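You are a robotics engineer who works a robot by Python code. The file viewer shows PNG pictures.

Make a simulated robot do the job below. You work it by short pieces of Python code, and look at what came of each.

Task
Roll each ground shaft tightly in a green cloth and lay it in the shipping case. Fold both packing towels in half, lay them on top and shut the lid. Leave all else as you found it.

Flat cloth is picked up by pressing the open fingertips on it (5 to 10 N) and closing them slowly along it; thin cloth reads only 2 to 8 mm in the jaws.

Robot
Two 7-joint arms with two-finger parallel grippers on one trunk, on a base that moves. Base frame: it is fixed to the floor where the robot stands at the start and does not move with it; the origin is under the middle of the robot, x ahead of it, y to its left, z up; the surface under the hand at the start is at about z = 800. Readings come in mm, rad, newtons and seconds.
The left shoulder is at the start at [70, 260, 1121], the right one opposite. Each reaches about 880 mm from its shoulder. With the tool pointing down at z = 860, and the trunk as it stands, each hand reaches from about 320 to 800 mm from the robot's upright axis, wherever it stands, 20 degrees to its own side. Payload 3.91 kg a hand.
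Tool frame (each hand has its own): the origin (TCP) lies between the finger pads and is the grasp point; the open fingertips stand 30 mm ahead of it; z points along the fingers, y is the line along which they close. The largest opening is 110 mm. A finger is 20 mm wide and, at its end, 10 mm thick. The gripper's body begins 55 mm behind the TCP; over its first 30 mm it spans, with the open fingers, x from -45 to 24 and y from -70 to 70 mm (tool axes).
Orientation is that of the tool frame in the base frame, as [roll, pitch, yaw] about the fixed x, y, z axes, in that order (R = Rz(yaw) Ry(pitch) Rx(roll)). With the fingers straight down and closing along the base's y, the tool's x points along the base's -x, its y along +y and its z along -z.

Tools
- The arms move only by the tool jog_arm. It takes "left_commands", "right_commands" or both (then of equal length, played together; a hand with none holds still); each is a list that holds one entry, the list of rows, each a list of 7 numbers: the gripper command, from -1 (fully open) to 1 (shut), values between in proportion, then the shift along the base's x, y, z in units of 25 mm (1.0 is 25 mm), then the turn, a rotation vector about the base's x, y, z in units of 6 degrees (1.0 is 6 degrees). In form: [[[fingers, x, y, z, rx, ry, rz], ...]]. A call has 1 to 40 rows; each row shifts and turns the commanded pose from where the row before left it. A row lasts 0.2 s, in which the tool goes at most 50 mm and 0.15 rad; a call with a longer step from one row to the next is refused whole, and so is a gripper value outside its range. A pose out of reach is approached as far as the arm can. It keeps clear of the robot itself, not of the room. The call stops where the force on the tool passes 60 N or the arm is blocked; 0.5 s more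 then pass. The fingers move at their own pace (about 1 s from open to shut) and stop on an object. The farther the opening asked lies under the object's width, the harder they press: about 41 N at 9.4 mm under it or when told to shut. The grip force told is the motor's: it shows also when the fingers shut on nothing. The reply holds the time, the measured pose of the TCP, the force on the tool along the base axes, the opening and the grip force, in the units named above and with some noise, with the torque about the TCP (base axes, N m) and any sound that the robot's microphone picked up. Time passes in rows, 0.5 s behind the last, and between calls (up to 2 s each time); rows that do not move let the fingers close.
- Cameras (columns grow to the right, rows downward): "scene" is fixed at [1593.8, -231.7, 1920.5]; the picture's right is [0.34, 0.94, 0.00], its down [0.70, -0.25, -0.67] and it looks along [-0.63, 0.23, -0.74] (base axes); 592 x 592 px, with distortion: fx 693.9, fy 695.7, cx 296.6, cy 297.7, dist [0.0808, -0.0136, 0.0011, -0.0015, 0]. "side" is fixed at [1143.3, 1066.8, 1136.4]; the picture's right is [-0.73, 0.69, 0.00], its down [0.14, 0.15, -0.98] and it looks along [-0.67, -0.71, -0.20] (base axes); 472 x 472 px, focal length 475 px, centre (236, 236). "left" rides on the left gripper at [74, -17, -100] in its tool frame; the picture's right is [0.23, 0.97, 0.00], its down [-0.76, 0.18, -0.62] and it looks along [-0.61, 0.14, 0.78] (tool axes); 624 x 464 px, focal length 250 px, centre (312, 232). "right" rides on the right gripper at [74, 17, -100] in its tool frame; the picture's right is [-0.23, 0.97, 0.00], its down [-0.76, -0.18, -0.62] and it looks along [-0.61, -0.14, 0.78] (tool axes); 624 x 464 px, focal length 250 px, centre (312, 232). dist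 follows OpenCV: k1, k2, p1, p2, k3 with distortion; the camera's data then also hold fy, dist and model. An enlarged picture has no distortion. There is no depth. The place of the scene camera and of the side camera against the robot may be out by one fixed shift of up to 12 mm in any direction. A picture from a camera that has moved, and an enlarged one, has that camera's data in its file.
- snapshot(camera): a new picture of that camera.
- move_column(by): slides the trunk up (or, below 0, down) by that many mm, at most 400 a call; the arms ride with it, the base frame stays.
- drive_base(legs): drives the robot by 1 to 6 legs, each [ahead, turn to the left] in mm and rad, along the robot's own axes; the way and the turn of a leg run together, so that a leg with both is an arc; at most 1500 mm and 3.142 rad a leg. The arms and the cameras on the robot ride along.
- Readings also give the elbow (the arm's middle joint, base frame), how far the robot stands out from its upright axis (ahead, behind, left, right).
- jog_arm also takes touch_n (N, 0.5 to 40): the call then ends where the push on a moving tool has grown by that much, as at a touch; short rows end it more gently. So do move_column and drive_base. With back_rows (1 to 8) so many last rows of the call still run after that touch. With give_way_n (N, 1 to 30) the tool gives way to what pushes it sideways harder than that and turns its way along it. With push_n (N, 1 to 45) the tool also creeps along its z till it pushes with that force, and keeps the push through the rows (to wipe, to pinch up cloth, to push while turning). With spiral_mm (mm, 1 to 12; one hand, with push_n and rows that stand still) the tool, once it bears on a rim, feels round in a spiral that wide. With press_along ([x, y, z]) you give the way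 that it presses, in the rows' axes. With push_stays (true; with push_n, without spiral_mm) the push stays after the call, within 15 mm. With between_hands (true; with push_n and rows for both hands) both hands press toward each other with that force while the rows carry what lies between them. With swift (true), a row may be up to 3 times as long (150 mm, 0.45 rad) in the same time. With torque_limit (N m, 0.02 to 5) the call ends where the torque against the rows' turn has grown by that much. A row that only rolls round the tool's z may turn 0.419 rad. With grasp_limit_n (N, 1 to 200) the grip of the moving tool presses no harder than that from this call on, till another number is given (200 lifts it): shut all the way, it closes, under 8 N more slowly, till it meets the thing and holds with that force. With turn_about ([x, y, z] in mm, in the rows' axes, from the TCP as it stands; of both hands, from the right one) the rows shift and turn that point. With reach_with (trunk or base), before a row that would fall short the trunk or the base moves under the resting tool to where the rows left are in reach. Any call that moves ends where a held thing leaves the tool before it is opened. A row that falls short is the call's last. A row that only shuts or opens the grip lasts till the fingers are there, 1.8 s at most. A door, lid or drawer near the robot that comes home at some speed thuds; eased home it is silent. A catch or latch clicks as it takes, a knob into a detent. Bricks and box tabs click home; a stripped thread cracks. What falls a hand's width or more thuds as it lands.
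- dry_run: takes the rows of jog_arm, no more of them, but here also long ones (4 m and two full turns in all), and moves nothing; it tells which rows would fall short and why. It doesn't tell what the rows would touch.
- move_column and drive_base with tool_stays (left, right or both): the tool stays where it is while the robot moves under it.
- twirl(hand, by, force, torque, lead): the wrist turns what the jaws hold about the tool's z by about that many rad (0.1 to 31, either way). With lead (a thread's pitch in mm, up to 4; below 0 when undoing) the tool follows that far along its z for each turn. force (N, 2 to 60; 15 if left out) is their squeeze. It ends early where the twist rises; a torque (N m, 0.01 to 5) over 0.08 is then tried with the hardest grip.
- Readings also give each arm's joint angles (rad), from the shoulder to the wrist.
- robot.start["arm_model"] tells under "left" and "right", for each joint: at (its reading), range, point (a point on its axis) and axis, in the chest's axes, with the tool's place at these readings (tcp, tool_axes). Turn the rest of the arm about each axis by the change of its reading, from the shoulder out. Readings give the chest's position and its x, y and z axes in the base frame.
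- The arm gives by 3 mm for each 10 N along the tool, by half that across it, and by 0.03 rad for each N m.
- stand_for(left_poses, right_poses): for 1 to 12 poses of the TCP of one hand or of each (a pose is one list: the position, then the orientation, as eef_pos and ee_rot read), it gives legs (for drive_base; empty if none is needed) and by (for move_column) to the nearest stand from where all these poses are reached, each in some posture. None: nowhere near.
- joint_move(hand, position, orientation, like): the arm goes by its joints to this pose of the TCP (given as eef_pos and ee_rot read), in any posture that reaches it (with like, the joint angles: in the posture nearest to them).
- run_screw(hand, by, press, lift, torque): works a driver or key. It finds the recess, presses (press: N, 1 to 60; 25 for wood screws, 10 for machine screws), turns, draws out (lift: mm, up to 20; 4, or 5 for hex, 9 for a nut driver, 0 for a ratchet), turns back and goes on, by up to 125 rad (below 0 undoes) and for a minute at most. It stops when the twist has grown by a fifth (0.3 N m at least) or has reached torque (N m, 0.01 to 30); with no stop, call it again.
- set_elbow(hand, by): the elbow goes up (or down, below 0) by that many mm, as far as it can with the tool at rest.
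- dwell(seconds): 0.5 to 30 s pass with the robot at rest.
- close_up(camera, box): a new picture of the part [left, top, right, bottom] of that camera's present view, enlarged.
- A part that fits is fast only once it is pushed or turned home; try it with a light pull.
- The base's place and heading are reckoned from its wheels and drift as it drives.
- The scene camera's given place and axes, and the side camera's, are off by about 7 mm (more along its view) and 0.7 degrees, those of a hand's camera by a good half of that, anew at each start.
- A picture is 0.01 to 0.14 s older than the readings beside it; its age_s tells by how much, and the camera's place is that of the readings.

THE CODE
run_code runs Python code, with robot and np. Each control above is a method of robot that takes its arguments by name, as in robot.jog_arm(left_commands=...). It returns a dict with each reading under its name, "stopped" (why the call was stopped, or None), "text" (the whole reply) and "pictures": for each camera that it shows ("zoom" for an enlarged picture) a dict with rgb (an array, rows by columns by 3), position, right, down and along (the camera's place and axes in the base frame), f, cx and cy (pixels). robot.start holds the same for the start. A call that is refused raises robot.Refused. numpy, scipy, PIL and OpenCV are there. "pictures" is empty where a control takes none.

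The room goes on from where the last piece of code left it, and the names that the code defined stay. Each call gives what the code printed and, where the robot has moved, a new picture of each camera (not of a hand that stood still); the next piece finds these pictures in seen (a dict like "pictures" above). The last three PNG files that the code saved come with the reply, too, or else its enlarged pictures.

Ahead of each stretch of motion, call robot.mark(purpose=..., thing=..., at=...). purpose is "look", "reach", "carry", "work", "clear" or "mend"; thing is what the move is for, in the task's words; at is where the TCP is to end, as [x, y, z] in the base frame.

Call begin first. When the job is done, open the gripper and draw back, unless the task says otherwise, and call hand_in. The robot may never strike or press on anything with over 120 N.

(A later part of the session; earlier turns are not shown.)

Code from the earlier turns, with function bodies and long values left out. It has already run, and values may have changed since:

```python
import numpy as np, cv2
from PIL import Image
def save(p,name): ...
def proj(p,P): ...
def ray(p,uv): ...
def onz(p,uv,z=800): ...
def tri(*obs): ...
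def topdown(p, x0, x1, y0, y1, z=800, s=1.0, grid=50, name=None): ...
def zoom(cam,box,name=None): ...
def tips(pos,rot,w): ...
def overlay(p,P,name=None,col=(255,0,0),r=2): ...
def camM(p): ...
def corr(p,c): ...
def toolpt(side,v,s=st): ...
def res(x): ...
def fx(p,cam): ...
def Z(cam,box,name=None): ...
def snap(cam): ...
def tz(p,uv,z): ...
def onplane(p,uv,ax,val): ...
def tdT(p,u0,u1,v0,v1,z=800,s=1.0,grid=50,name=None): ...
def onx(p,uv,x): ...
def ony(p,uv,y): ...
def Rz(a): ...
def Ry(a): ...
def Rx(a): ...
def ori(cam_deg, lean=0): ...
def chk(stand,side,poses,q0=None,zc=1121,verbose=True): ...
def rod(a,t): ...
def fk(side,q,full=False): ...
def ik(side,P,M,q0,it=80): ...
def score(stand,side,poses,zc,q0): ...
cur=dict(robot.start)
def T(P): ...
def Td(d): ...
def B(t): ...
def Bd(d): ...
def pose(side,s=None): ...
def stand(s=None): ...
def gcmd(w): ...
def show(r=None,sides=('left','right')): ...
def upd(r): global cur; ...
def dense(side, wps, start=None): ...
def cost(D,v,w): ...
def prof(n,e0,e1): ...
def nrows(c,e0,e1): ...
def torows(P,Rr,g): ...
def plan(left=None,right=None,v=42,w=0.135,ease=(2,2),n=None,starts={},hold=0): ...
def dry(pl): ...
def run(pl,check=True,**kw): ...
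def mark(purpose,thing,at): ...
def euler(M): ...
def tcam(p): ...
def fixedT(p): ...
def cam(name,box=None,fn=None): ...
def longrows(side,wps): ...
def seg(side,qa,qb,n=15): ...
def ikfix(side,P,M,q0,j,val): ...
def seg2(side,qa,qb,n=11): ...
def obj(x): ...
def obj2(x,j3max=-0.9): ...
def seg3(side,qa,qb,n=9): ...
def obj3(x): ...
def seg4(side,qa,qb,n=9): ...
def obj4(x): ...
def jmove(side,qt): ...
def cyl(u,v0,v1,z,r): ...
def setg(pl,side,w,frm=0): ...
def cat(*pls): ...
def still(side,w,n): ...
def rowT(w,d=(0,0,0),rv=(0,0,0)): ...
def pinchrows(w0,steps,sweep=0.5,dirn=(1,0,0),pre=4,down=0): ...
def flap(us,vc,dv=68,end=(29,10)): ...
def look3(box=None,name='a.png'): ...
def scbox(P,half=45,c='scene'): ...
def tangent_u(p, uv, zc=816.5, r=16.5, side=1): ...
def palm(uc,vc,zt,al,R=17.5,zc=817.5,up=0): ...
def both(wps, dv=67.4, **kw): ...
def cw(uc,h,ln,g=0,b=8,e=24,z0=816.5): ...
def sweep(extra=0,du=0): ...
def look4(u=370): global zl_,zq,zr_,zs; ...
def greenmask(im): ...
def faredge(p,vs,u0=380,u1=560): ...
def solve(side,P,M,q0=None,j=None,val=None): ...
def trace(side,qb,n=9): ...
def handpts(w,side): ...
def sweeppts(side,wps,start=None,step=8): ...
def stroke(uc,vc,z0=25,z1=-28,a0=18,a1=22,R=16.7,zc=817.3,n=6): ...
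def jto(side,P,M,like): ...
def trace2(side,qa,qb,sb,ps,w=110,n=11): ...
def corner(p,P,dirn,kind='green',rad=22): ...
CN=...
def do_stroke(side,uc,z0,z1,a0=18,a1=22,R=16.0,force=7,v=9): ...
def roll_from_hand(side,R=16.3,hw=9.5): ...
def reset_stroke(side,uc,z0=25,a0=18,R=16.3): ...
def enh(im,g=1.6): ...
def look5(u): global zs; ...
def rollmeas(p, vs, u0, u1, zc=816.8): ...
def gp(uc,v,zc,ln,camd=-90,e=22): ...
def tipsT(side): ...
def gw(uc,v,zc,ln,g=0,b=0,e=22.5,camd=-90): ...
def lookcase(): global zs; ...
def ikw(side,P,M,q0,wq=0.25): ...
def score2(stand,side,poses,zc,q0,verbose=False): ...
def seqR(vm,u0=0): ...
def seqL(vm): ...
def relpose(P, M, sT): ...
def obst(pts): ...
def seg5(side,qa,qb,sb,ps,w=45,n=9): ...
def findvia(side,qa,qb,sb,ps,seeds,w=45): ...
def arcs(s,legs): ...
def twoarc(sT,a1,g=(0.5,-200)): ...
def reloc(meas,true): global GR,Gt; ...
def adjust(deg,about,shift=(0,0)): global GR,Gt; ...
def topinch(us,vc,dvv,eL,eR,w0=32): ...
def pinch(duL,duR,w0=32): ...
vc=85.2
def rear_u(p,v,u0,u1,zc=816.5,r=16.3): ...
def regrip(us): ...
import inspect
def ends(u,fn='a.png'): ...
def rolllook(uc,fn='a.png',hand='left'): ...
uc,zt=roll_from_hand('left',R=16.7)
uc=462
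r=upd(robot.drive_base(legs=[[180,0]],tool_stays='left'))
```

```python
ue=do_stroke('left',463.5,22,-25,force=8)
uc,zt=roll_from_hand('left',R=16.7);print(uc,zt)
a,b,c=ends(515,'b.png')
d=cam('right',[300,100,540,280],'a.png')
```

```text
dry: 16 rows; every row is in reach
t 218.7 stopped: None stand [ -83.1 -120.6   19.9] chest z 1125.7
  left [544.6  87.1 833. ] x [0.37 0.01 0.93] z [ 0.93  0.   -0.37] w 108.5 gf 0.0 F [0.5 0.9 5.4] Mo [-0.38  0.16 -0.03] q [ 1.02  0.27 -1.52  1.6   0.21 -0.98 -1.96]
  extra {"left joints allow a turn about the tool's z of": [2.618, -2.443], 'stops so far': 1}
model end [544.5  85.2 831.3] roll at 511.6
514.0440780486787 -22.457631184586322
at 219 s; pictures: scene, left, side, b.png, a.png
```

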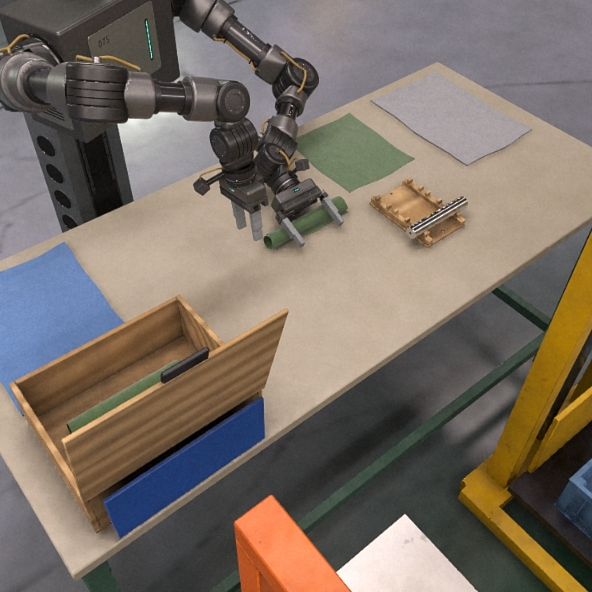

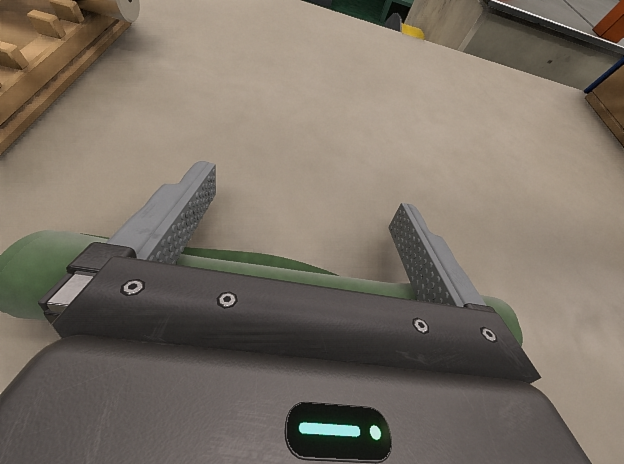

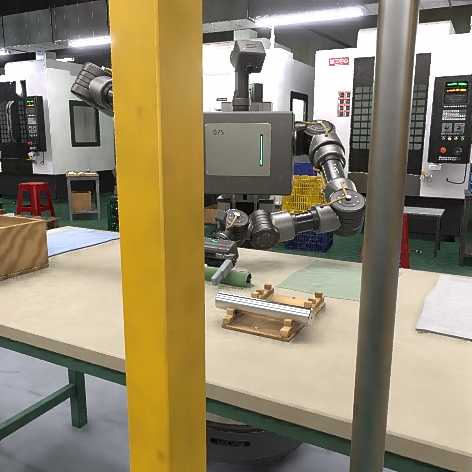

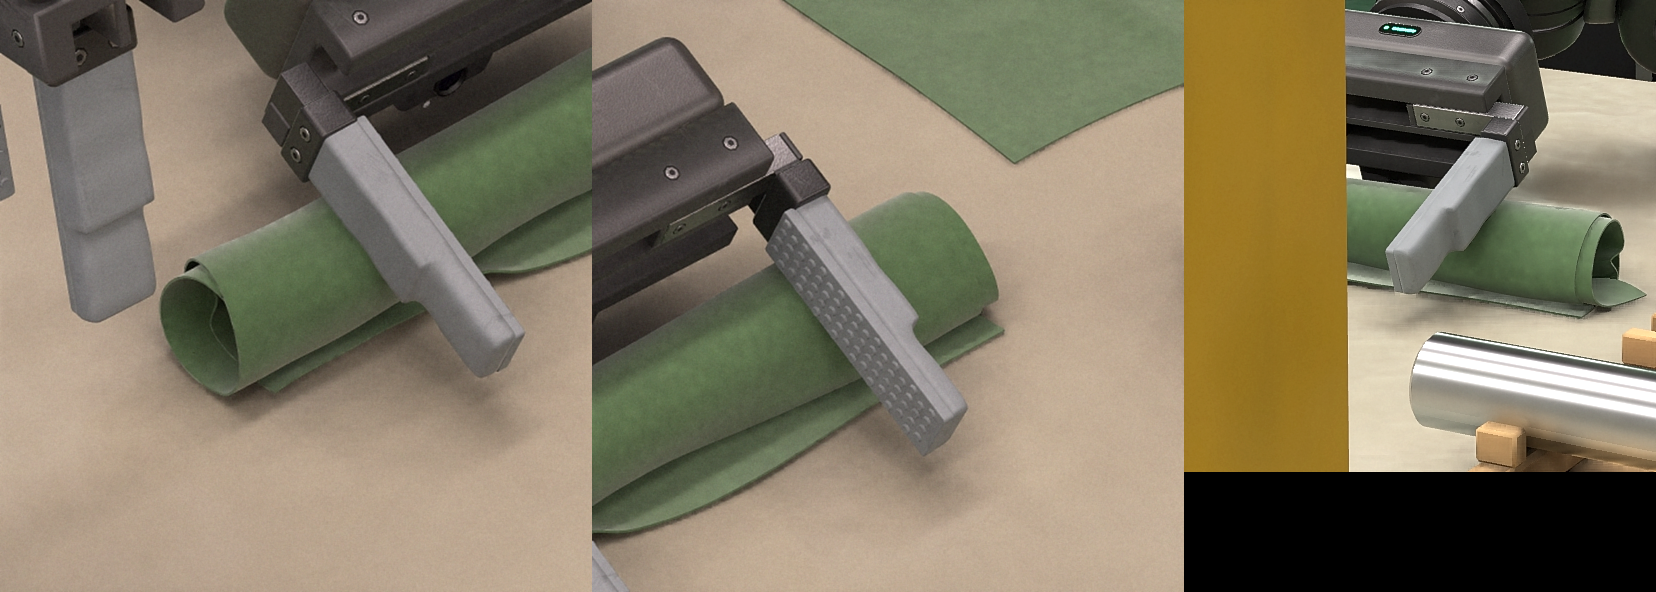

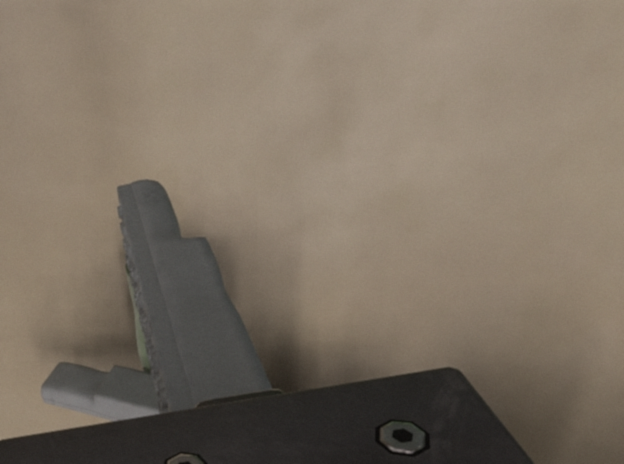

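```python
b=cam('scene',scbox((520,vc,815),55))
ib=topdown(b,460,580,vc-145,vc+155,z=817,s=4,grid=10)
ic=topdown(b,460,580,vc-145,vc+155,z=801,s=4,grid=10)
Image.fromarray(np.vstack([ib,ic])).save('a.png')
```

```text
at 219 s; pictures: a.png
```

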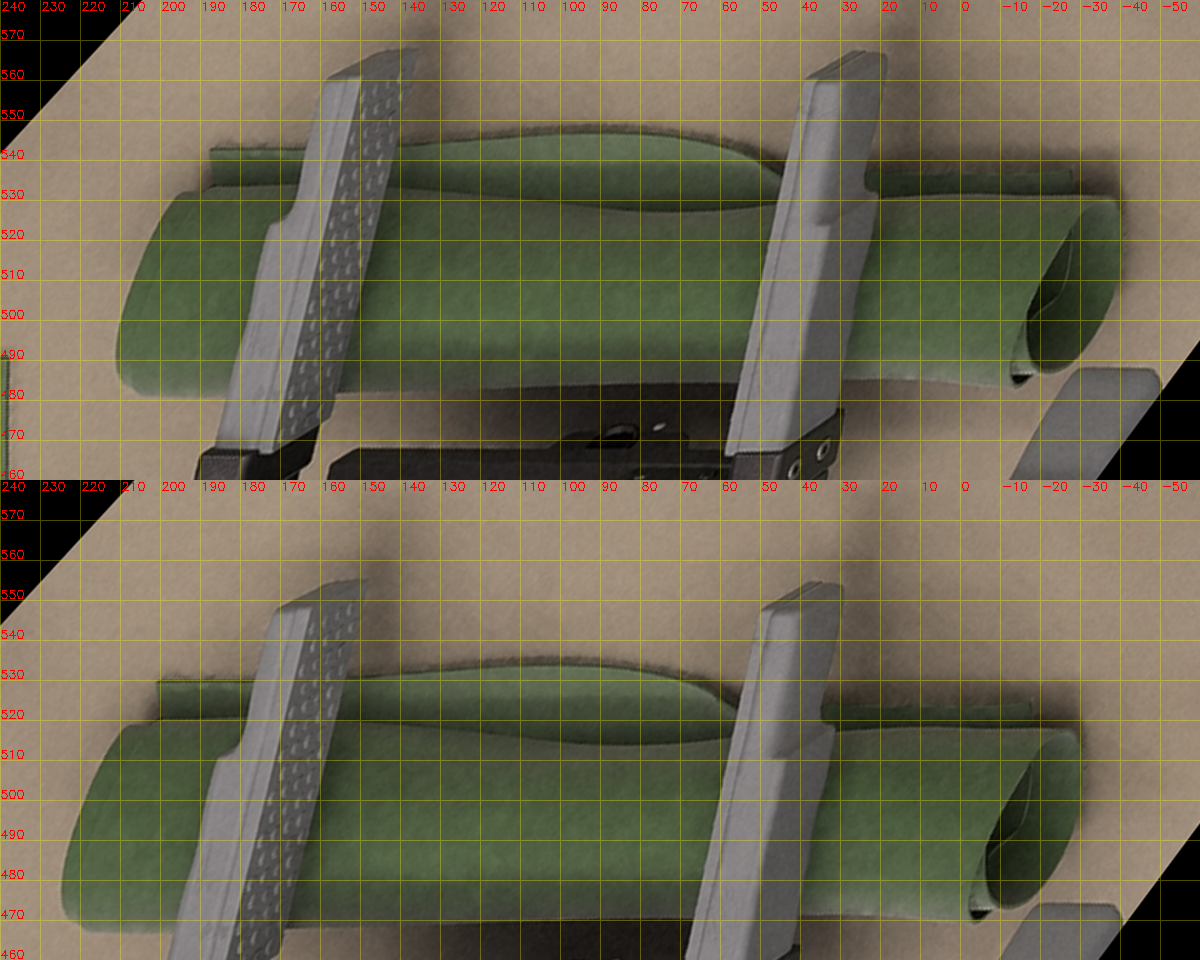

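```python
ue=do_stroke('left',509,-25,-33,a0=22,a1=22,force=8,v=7)
b=cam('scene',scbox((520,vc,815),55))
ib=topdown(b,460,580,vc-145,vc+155,z=817,s=4,grid=10)
ic=topdown(b,460,580,vc-145,vc+155,z=801,s=4,grid=10)
Image.fromarray(np.vstack([ib,ic])).save('a.png')
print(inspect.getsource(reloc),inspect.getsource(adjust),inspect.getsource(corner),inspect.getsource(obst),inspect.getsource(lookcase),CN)
```

```text
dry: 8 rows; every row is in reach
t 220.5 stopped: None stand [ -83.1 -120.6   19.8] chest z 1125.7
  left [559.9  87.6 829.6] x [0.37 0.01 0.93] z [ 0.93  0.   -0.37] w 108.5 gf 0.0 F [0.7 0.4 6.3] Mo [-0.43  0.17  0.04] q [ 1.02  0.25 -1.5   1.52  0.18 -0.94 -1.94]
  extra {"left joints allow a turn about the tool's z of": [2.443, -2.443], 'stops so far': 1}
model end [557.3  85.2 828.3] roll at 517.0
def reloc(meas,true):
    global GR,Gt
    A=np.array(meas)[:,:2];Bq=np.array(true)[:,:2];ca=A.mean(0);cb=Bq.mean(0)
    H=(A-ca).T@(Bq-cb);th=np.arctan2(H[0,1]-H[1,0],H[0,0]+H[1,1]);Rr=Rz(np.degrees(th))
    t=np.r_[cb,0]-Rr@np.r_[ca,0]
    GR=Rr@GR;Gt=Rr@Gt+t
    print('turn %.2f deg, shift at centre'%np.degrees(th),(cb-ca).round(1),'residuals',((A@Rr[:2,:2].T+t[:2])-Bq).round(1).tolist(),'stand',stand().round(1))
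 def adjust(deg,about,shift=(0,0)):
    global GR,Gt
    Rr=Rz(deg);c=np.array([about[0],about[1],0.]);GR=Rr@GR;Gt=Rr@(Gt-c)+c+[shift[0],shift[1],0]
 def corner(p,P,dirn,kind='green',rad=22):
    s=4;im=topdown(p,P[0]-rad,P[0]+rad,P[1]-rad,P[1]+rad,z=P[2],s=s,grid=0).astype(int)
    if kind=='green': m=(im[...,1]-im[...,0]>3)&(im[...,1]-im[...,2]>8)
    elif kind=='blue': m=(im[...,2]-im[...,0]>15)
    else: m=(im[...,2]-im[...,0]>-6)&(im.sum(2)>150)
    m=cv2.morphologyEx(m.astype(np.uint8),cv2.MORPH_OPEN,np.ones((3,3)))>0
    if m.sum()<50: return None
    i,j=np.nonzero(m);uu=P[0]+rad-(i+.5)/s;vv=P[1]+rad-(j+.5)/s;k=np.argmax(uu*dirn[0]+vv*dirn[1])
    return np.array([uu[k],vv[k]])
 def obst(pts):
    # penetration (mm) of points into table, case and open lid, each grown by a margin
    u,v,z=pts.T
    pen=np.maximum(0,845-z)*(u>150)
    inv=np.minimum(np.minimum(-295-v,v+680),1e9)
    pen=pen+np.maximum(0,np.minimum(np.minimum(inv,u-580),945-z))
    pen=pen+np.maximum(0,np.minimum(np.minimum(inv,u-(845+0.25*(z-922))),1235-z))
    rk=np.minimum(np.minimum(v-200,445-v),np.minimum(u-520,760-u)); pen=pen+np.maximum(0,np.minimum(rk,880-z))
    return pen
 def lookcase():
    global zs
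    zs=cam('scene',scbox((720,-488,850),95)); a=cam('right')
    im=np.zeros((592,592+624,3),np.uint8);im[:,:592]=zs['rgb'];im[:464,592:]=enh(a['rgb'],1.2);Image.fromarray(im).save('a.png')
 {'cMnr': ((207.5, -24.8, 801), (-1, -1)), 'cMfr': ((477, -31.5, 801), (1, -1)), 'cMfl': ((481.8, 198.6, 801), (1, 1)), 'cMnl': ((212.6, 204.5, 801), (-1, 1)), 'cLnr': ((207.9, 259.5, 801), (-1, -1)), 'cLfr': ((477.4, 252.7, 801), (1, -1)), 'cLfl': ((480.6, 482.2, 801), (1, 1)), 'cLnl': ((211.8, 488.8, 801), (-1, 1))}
at 221 s; pictures: scene, left, side, a.png
```

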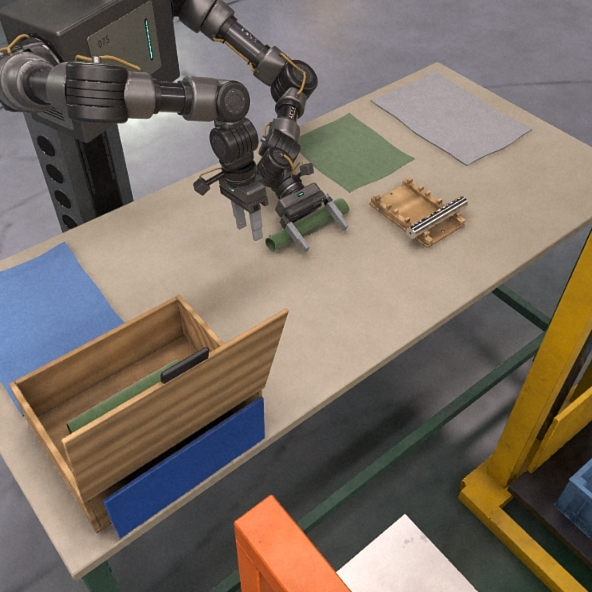

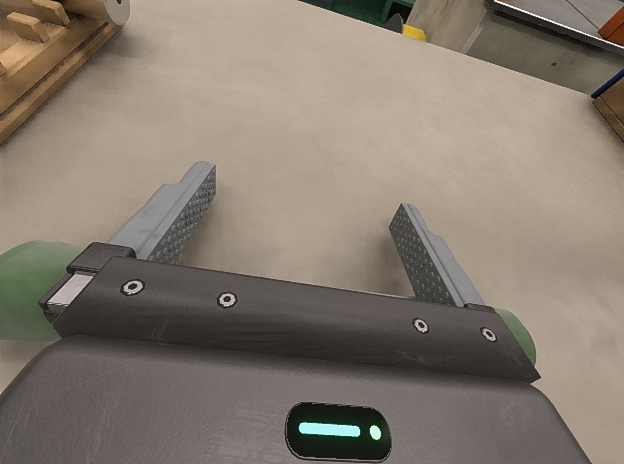

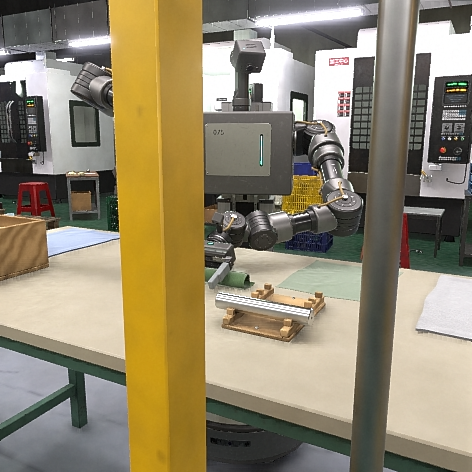

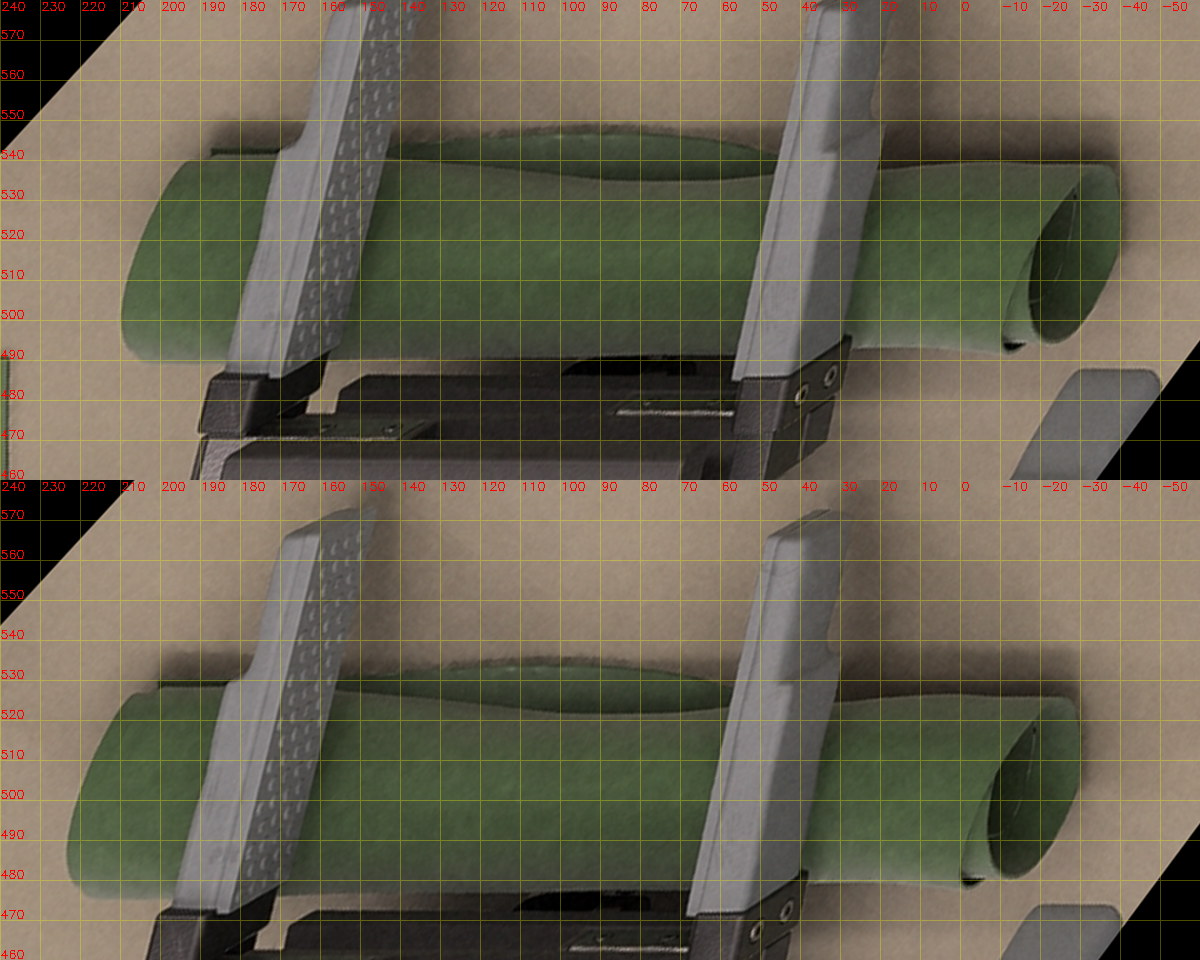

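```python
s_=stand();zc=cur['chest position'][2];sb=np.array([s_[0],s_[1],zc])
legs=[[205,-0.45]]
F2=arcs(s_,legs)[-1];print('F2',F2)
QL=[1.8,0.2,-2.1,1.6,-1.1,0.3,0.7]
qF=chk(F2,'left',[((700,323,935),ori(90)),((704,323,858),ori(90)),((704,323,940),ori(90))],QL,zc)
print('right at case');_=chk(F2,'right',[gp(780,-491,990,15),gp(780,-491,862,15),gp(747,-491,830,5)],[1.7,0.1,-2,1.8,-1.1,0,1.6],zc)
print('right pick');_=chk(s_,'right',[gp(515,87,900,10),gp(515,87,817,10),gp(515,87,975,10)],cur['right_joint angles'],zc)
Pt,Mt=relpose((690,323,940),ori(90),F2);print(Pt)
qt,e1,e2=solve('left',Pt,Mt,qF);print(qt.round(2),e1)
P,M=pose('left')
for d in [(0,0,60),(-10,40,80),(-20,80,100)]:
    qa,e1,e2=solve('left',P+d,M);print(d,qa.round(2),np.round(seg5('left',qa,qt,sb,s_[2],110),1))
    trace2('left',qa,qt,sb,s_[2],110,7)
```

```text
F2 [118.67783023 -96.25436069  -6.01319514]
l [700 323 935] err 0 0.00 [ 2.13  0.86 -2.32  1.52 -1.29  0.36  0.68] margin 0.18 elbow [ 477.  402. 1247.]
l [704 323 858] err 0 0.00 [ 1.9   0.9  -2.19  1.48 -1.23  0.23  0.67] margin 0.24 elbow [ 492.  407. 1192.]
l [704 323 940] err 0 0.00 [ 2.14  0.85 -2.32  1.5  -1.29  0.38  0.67] margin 0.18 elbow [ 479.  398. 1251.]
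right at case
r [ 774. -491. 1011.] err 0 0.00 [ 2.05  0.44 -2.17  1.13 -1.17  0.41  0.61] margin 0.30 elbow [ 466. -534. 1273.]
r [ 774. -491.  883.] err 0 0.00 [ 1.77  0.51 -2.    1.16 -1.11  0.15  0.59] margin 0.36 elbow [ 482. -557. 1182.]
r [ 745. -491.  852.] err 0 0.00 [ 1.76  0.45 -2.11  1.09 -1.15  0.31  0.58] margin 0.31 elbow [ 494. -539. 1175.]
right pick
r [511.  87. 922.] err 0 0.00 [ 1.91 -0.19 -2.14  1.06 -1.17  0.42  1.62] margin 0.21 elbow [ 368. -131. 1232.]
r [511.  87. 839.] err 0 0.00 [ 1.72 -0.19 -2.09  0.99 -1.18  0.24  1.57] margin 0.21 elbow [ 381. -127. 1165.]
r [511.  87. 997.] err 0 0.00 [ 2.07 -0.22 -2.21  1.04 -1.16  0.61  1.61] margin 0.18 elbow [ 344. -130. 1283.]
[248.94612101 505.4224117  940.        ]
[ 2.16  0.88 -2.32  1.57 -1.29  0.36  0.71] 0.005857911918270402
(0, 0, 60) [ 1.15  0.27 -1.48  1.63 -0.07 -1.04 -1.72] [ 86.7 -15.3  38.3 562.4   2.4   1.3]
    [560.  88. 890.] [ 0.93  0.   -0.37] [ 0.01 -1.    0.01] lowest [492. 108. 868.] elbow [192. 332. 977.]
    [561. 128. 886.] [ 0.9  -0.1  -0.43] [-0.05 -0.99  0.12] lowest [586. 189. 856.] elbow [ 189.  370. 1034.]
    [544. 197. 877.] [ 0.8  -0.11 -0.58] [ 0.05 -0.97  0.25] lowest [558. 255. 835.] elbow [ 173.  404. 1091.]
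    [503. 288. 874.] [ 0.66 -0.04 -0.75] [ 0.33 -0.88  0.34] lowest [495. 340. 824.] elbow [ 146.  432. 1144.]
    [437. 383. 886.] [ 0.45  0.05 -0.89] [ 0.71 -0.63  0.33] lowest [399. 417. 835.] elbow [ 109.  455. 1190.]
    [348. 460. 910.] [ 0.22  0.08 -0.97] [ 0.97 -0.15  0.21] lowest [291. 462. 866.] elbow [  63.  472. 1227.]
    [249. 505. 940.] [ 0. -0. -1.] [0.9  0.43 0.  ] lowest [186. 486. 910.] elbow [  13.  486. 1251.]
(-10, 40, 80) [ 1.15  0.37 -1.39  1.71 -0.18 -1.01 -1.68] [ 75.8 -28.7  21.6 516.2   2.4   1.3]
    [550. 128. 910.] [ 0.93  0.   -0.37] [ 0.01 -1.    0.01] lowest [482. 148. 888.] elbow [173. 364. 984.]
    [547. 158. 901.] [ 0.89 -0.09 -0.45] [-0.04 -0.99  0.13] lowest [572. 219. 870.] elbow [ 170.  395. 1040.]
    [528. 218. 887.] [ 0.79 -0.1  -0.6 ] [ 0.08 -0.96  0.26] lowest [540. 275. 844.] elbow [ 156.  421. 1094.]
    [488. 300. 881.] [ 0.64 -0.04 -0.77] [ 0.36 -0.87  0.34] lowest [477. 351. 830.] elbow [ 132.  444. 1145.]
    [425. 387. 889.] [ 0.44  0.04 -0.9 ] [ 0.72 -0.61  0.32] lowest [385. 420. 838.] elbow [  99.  462. 1190.]
    [342. 460. 911.] [ 0.21  0.07 -0.98] [ 0.97 -0.14  0.2 ] lowest [284. 461. 867.] elbow [  58.  475. 1226.]
    [249. 505. 940.] [ 0. -0. -1.] [0.9  0.43 0.  ] lowest [186. 486. 910.] elbow [  13.  486. 1251.]
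(-20, 80, 100) [ 1.16  0.47 -1.31  1.77 -0.31 -0.98 -1.62] [ 67.1 -41.6  10.2 474.5   2.4   1.3]
    [540. 168. 930.] [ 0.93  0.   -0.37] [ 0.01 -1.    0.01] lowest [472. 188. 908.] elbow [153. 392. 992.]
    [534. 189. 915.] [ 0.88 -0.09 -0.47] [-0.02 -0.99  0.14] lowest [557. 250. 883.] elbow [ 151.  416. 1046.]
    [513. 241. 898.] [ 0.77 -0.1  -0.63] [ 0.11 -0.96  0.28] lowest [523. 297. 853.] elbow [ 139.  437. 1098.]
    [473. 314. 888.] [ 0.62 -0.04 -0.78] [ 0.39 -0.85  0.35] lowest [459. 362. 837.] elbow [ 118.  454. 1146.]
    [412. 392. 893.] [ 0.42  0.04 -0.91] [ 0.74 -0.58  0.32] lowest [371. 423. 842.] elbow [  89.  468. 1189.]
    [335. 461. 912.] [ 0.2   0.06 -0.98] [ 0.97 -0.12  0.19] lowest [277. 460. 869.] elbow [  53.  478. 1224.]
    [249. 505. 940.] [ 0. -0. -1.] [0.9  0.43 0.  ] lowest [186. 486. 910.] elbow [  13.  486. 1251.]
at 221 s; pictures: none, as the robot has not moved
```

```python
P,M=pose('left')
Pt,Mt=relpose((690,323,962),ori(90),F2)
qt,e1,e2=solve('left',Pt,Mt,[2.1,0.88,-2.25,1.57,-1.22,0.33,0.71]);print(qt.round(2),e1)
pl=plan(left=[(P+[2,0,28],M,110,20),(P+[-35,50,105],M,52)],ease=(3,2))
mark('clear','rolled shaft',P+[-35,50,105])
r=run(pl)
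qa=np.array(cur['left_joint angles']);sg=seg5('left',qa,qt,sb,s_[2],52);print(np.round(sg,1))
trace2('left',qa,qt,sb,s_[2],52,7)
if sg[2]<1:
    mark('reach','ground shaft',Pt)
    r=jmove('left',qt)
```

```text
[ 2.22  0.86 -2.36  1.57 -1.31  0.4   0.7 ] 0.00647956312745181
dry: 6 rows; every row is in reach
t 222.2 stopped: None stand [ -83.1 -120.6   19.8] chest z 1125.7
  left [525.7 138.1 932.1] x [ 0.37 -0.    0.93] z [ 0.93  0.   -0.37] w 51.6 gf 0.1 F [-0.4 -0.4  0.1] Mo [-0.01 -0.02  0.03] q [ 1.03  0.4  -1.16  1.83 -0.32 -1.09 -1.77]
  extra {"left joints allow a turn about the tool's z of": [2.618, -2.443], 'stops so far': 1}
[ 74.5 -40.8   1.3 499.1   2.5   1.3]
    [525. 138. 932.] [ 0.93  0.   -0.37] [-0. -1. -0.] lowest [457. 117. 911.] elbow [151. 368. 952.]
    [527. 145. 922.] [ 0.89 -0.13 -0.44] [-0.08 -0.99  0.12] lowest [553. 176. 896.] elbow [ 158.  398. 1015.]
    [513. 193. 903.] [ 0.79 -0.15 -0.6 ] [-0.   -0.97  0.25] lowest [531. 221. 868.] elbow [ 152.  423. 1078.]
    [479. 274. 892.] [ 0.63 -0.08 -0.77] [ 0.28 -0.9   0.33] lowest [481. 300. 851.] elbow [ 132.  444. 1138.]
    [421. 368. 900.] [ 0.43  0.02 -0.9 ] [ 0.68 -0.66  0.31] lowest [404. 385. 859.] elbow [ 100.  460. 1191.]
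    [341. 451. 926.] [ 0.2   0.07 -0.98] [ 0.97 -0.18  0.19] lowest [311. 450. 889.] elbow [  59.  472. 1235.]
    [249. 505. 962.] [ 0. -0. -1.] [0.9  0.43 0.  ] lowest [212. 499. 932.] elbow [  11.  480. 1267.]
at 222 s; pictures: scene, left, side
```

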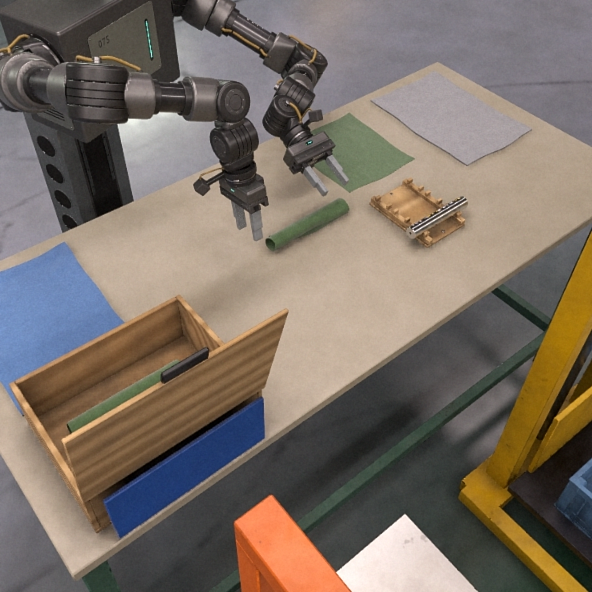

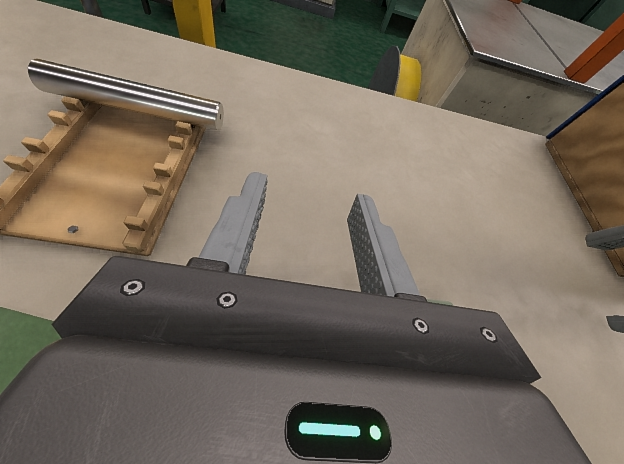

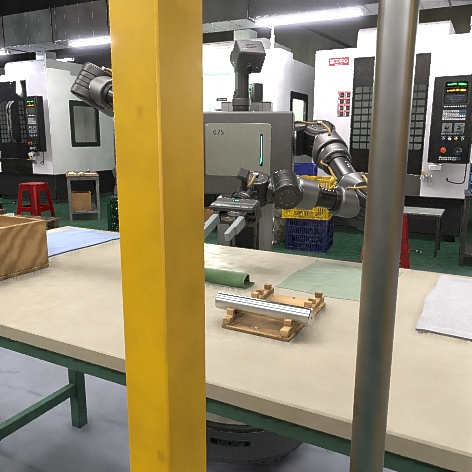

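```python
mark('reach','ground shaft',Pt)
r=jmove('left',qt)
ur,vr=517,88
mark('reach','rolled shaft',gp(ur,vr,816.8,10,-90,22.5)[0])
Pg,Mg=gp(ur,vr,816.8,10,-90,22.5)
pl=plan(right=[(Pg+[-10,-12,62],Mg,54,30),(Pg+[-7,0,40],Mg,54)],ease=(2,3))
r=run(pl)
pR=cam('right')
ia=topdown(pR,460,580,-60,240,z=817,s=4,grid=10)
b=cam('scene',scbox((520,vc,815),55))
ib=topdown(b,460,580,-60,240,z=817,s=4,grid=10)
Image.fromarray(np.vstack([ia,ib])).save('a.png');print(pR['position'])
```

```text
t 225.3 stopped: None stand [ -83.1 -120.6   19.8] chest z 1125.6
  left [248.7 505.9 962.4] x [-0.44  0.9  -0.  ] z [ 0. -0. -1.] w 51.6 gf 0.1 F [ 0.2 -0.2 -0.2] Mo [ 0.02  0.02 -0.02] q [ 2.22  0.87 -2.36  1.57 -1.31  0.4   0.7 ]
  extra {'stops so far': 1}
dry: 8 rows; every row is in reach
t 227.6 stopped: None stand [ -83.1 -120.6   19.8] chest z 1125.9
  right [505.9  88.7 879. ] x [-0. -1.  0.] z [ 0.18 -0.   -0.98] w 53.8 gf 0.1 F [-0.1  0.   0. ] Mo [-0.01 -0.02  0.  ] q [ 1.82 -0.18 -2.11  1.06 -1.17  0.32  1.63]
  extra {"right joints allow a turn about the tool's z of": [1.571, -4.887], 'stops so far': 1}
[465.15068433  14.29358812 978.7963555 ]
at 228 s; pictures: scene, right, left, side, a.png
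```

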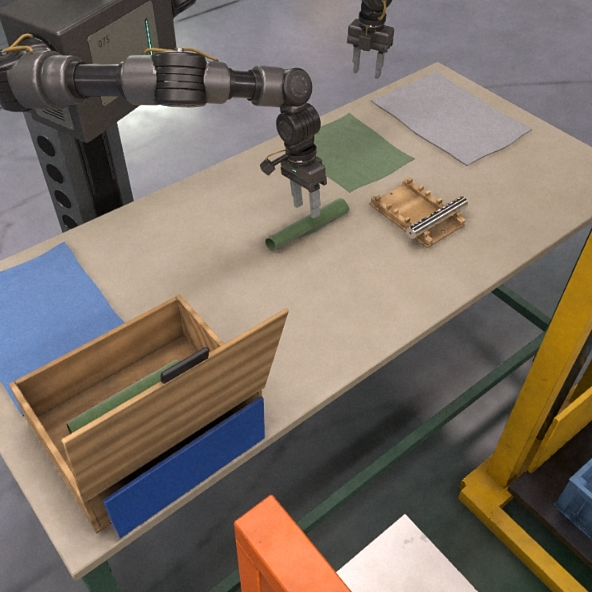

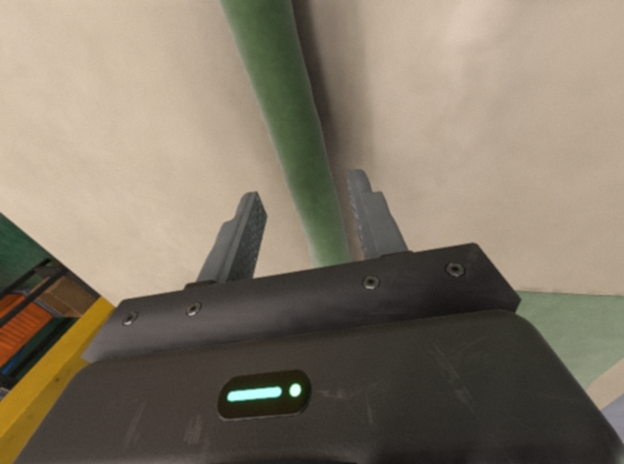

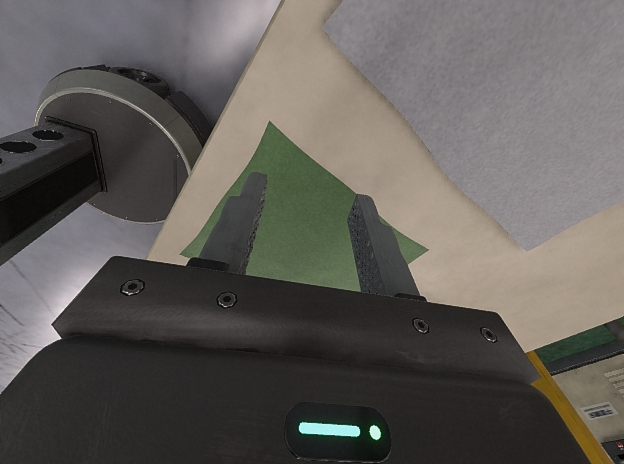

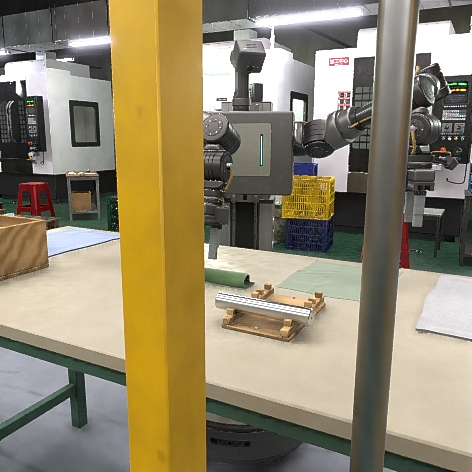

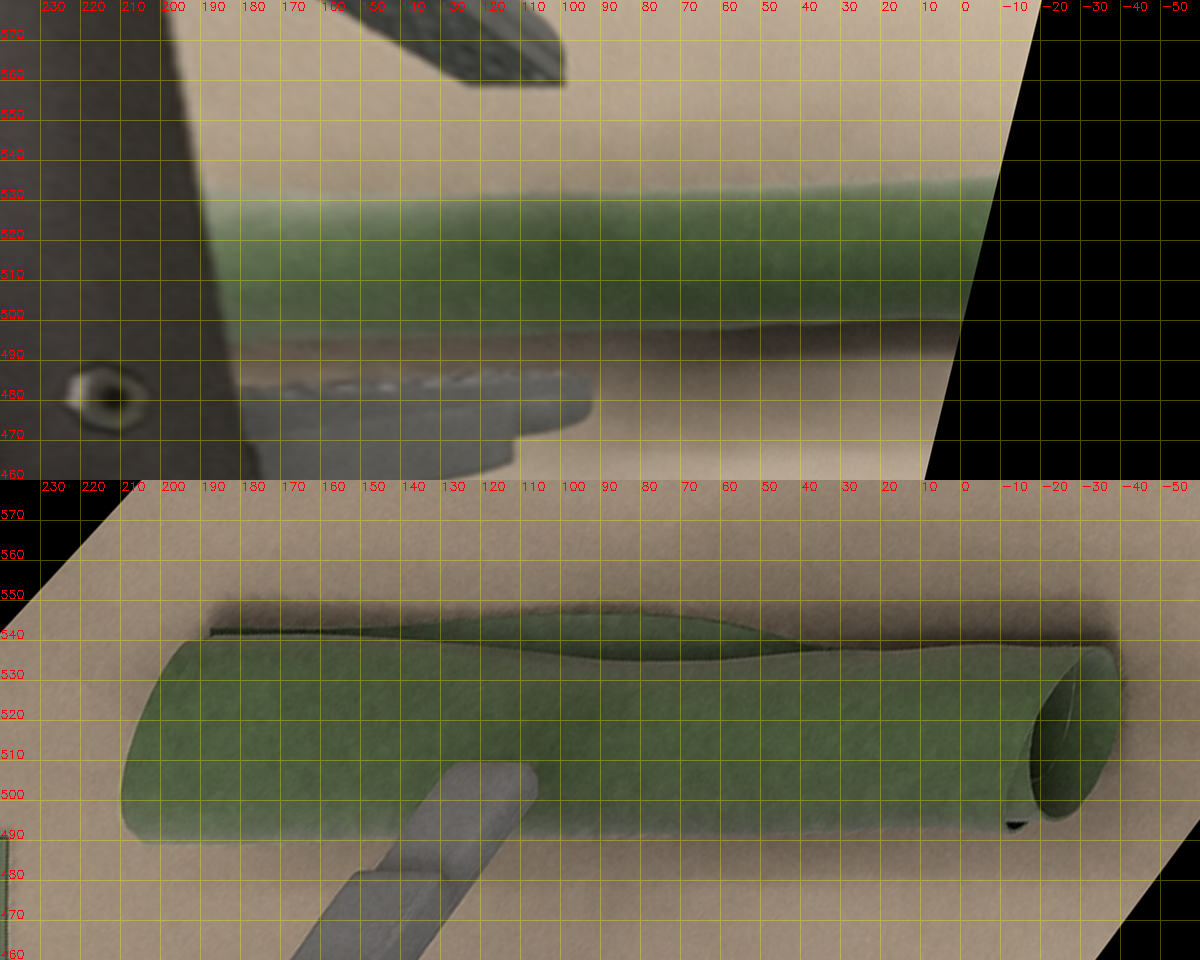

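```python
pL=cam('left')
ms=[];ts=[]
for nm,p_ in(('cLnl',pL),('cLfl',pL),('cLnr',pL)):
    c=corner(p_,*CN[nm]);print(nm,c,np.array(c)-CN[nm][0][:2]);ms.append(c);ts.append(CN[nm][0][:2])
print(onz(pL,(269,121),801),onz(pL,(428,249),801),onz(pL,(181,254),801))
```

```text
cLnl [212.925 487.175] [ 1.125 -1.625]
cLfl [479.725 480.325] [-0.875 -1.875]
cLnr [211.275 256.875] [ 3.375 -2.625]
[212.16439797 487.27095585 801.        ] [479.64651323 482.43267293 801.        ] [211.248702  257.0567474 801.       ]
at 228 s; pictures: none, as the robot has not moved
```

```python
ur,vr=514.7,86
Pg,Mg=gp(ur,vr,816.8,10,-89.4,22.5)
mark('reach','rolled shaft',Pg)
pl=plan(right=[(Pg,Mg,52)],v=14,ease=(2,2))
pl['right_commands'][0]+=[rowT(44),rowT(37),rowT(0),rowT(0)]
r=run(pl)
b=cam('scene',scbox((520,vc,825),55),'a.png')
```

```text
dry: 9 rows; every row is in reach
t 230.6 stopped: None stand [ -83.1 -120.6   19.8] chest z 1126.0
  right [511.2  85.3 838.8] x [ 0.01 -1.    0.  ] z [ 0.18  0.   -0.98] w 31.7 gf 40.9 F [ 0.9 -0.   0.5] Mo [-0.03 -0.01  0.01] q [ 1.74 -0.19 -2.14  1.03 -1.13  0.27  1.6 ]
  extra {'left_mean force': [0.01, -0.02, 0.09], 'right_mean force': [0.39, 0.28, 0.27], "right joints allow a turn about the tool's z of": [1.571, -4.887], 'stops so far': 1}
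at 231 s; pictures: scene, right, side, a.png
```

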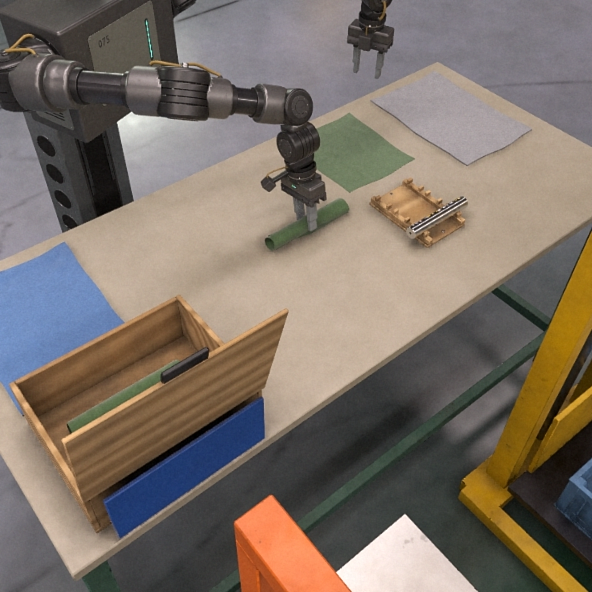

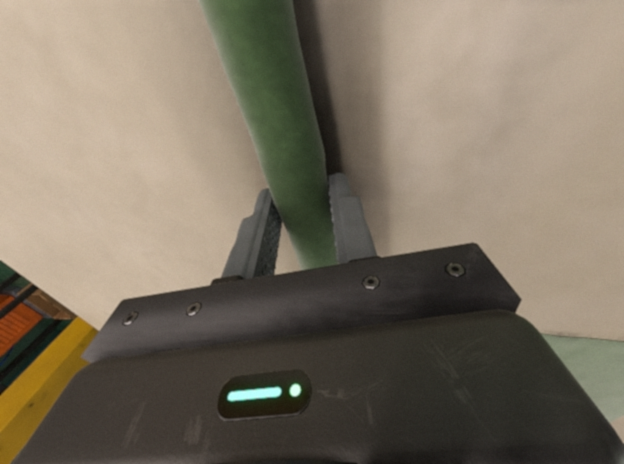

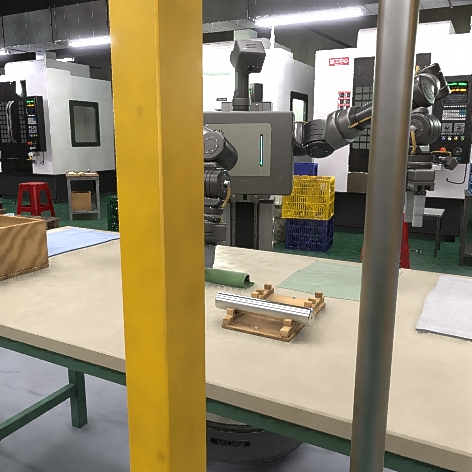

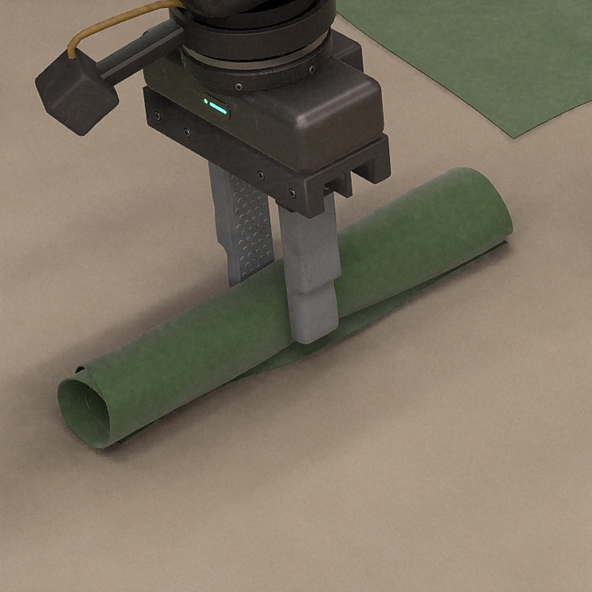

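```python
Pc,Mc=gp(770,-491,990,12,-90,22.5)
Pr_,Mr_=relpose(Pc,Mc,F2);print(Pr_)
P,M=pose('right')
mark('carry','rolled shaft',Pc)
pl=plan(right=[(P+[-3,-3,70],M,0,45),(Pr_,Mr_,0)],v=36,ease=(4,3))
r=run(pl)
b=cam('scene',scbox(Pr_-[0,0,30],60),'a.png')
```

```text
[ 670.83153067 -194.77906133 1012.00832102]
dry: 15 rows; every row is in reach
t 234.1 stopped: None stand [ -83.1 -120.6   19.9] chest z 1125.4
  right [ 671.  -194.8 1011.5] x [ 0.43 -0.9  -0.  ] z [ 0.18  0.09 -0.98] w 31.7 gf 41.0 F [ -0.2  -0.  -10. ] Mo [-0.04  0.   -0.01] q [ 2.07  0.42 -2.22  1.11 -1.19  0.49  0.6 ]
  extra {"right joints allow a turn about the tool's z of": [2.443, -3.84], 'stops so far': 1}
at 234 s; pictures: scene, right, side, a.png
```

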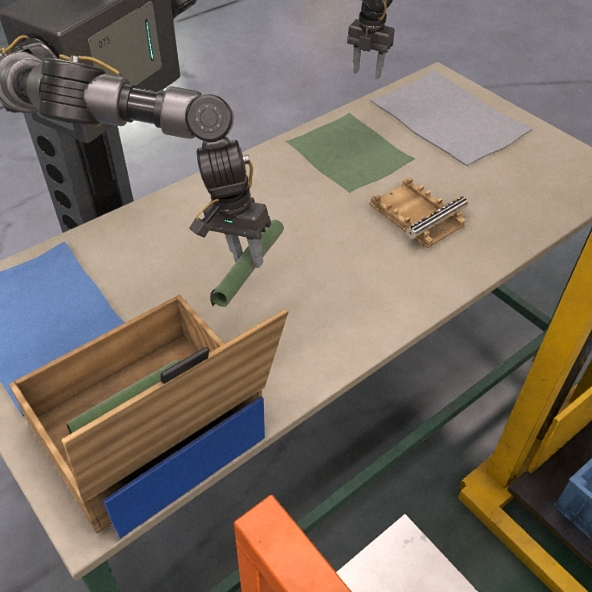

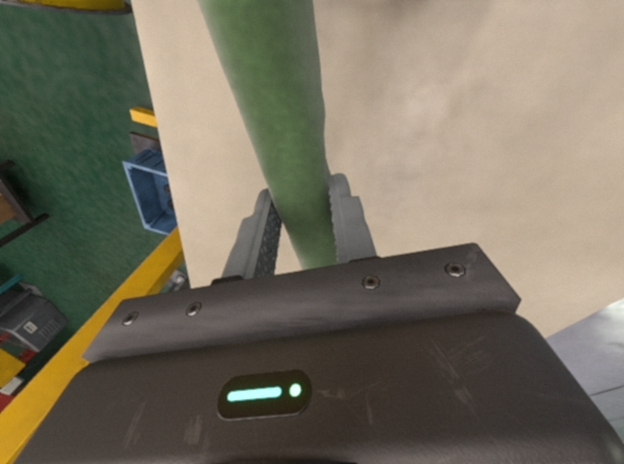

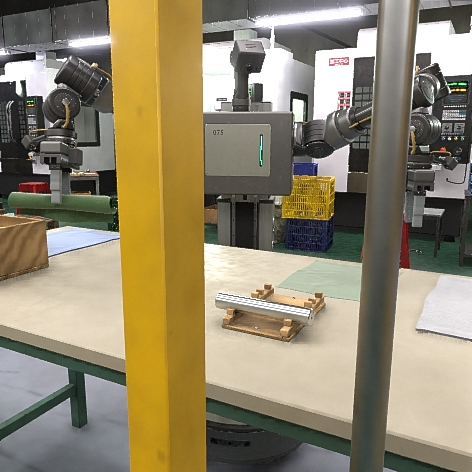

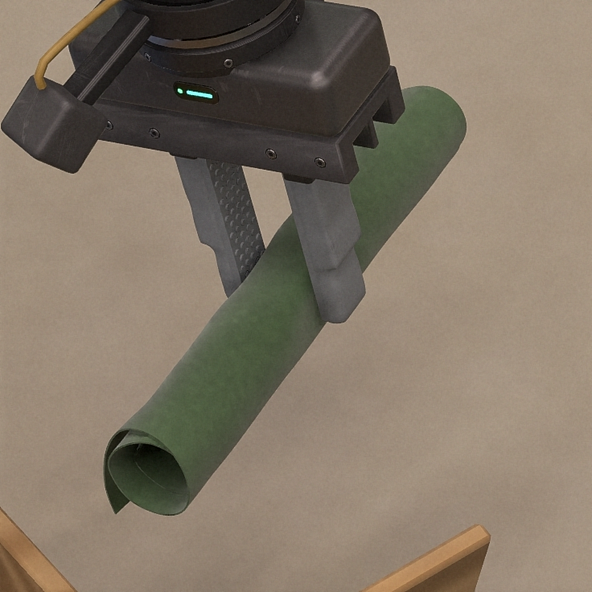

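```python
c=cam('side',scbox(Pr_-[0,0,30],50,'side'),'b.png')
r=upd(robot.drive_base(legs=legs));show(r)
lookcase()
```

```text
t 236.4 stopped: None stand [117.7 -97.3  -6.9] chest z 1125.3
  left [698.6 310.8 961. ] x [ 0.02  1.   -0.  ] z [-0.  0. -1.] w 51.6 gf 0.0 F [ 0.1 -0.3  0.5] Mo [ 0.02  0.02 -0.02] q [ 2.22  0.86 -2.36  1.57 -1.31  0.4   0.69]
  right [ 758.2 -504.4 1009.4] x [-0.02 -1.   -0.  ] z [ 0.2  -0.   -0.98] w 31.7 gf 41.0 F [  0.2   0.2 -10.4] Mo [-0.09  0.05  0.01] q [ 2.07  0.42 -2.22  1.11 -1.19  0.49  0.6 ]
  extra {'stops so far': 1}
at 237 s; pictures: scene, right, left, side, b.png, a.png
```

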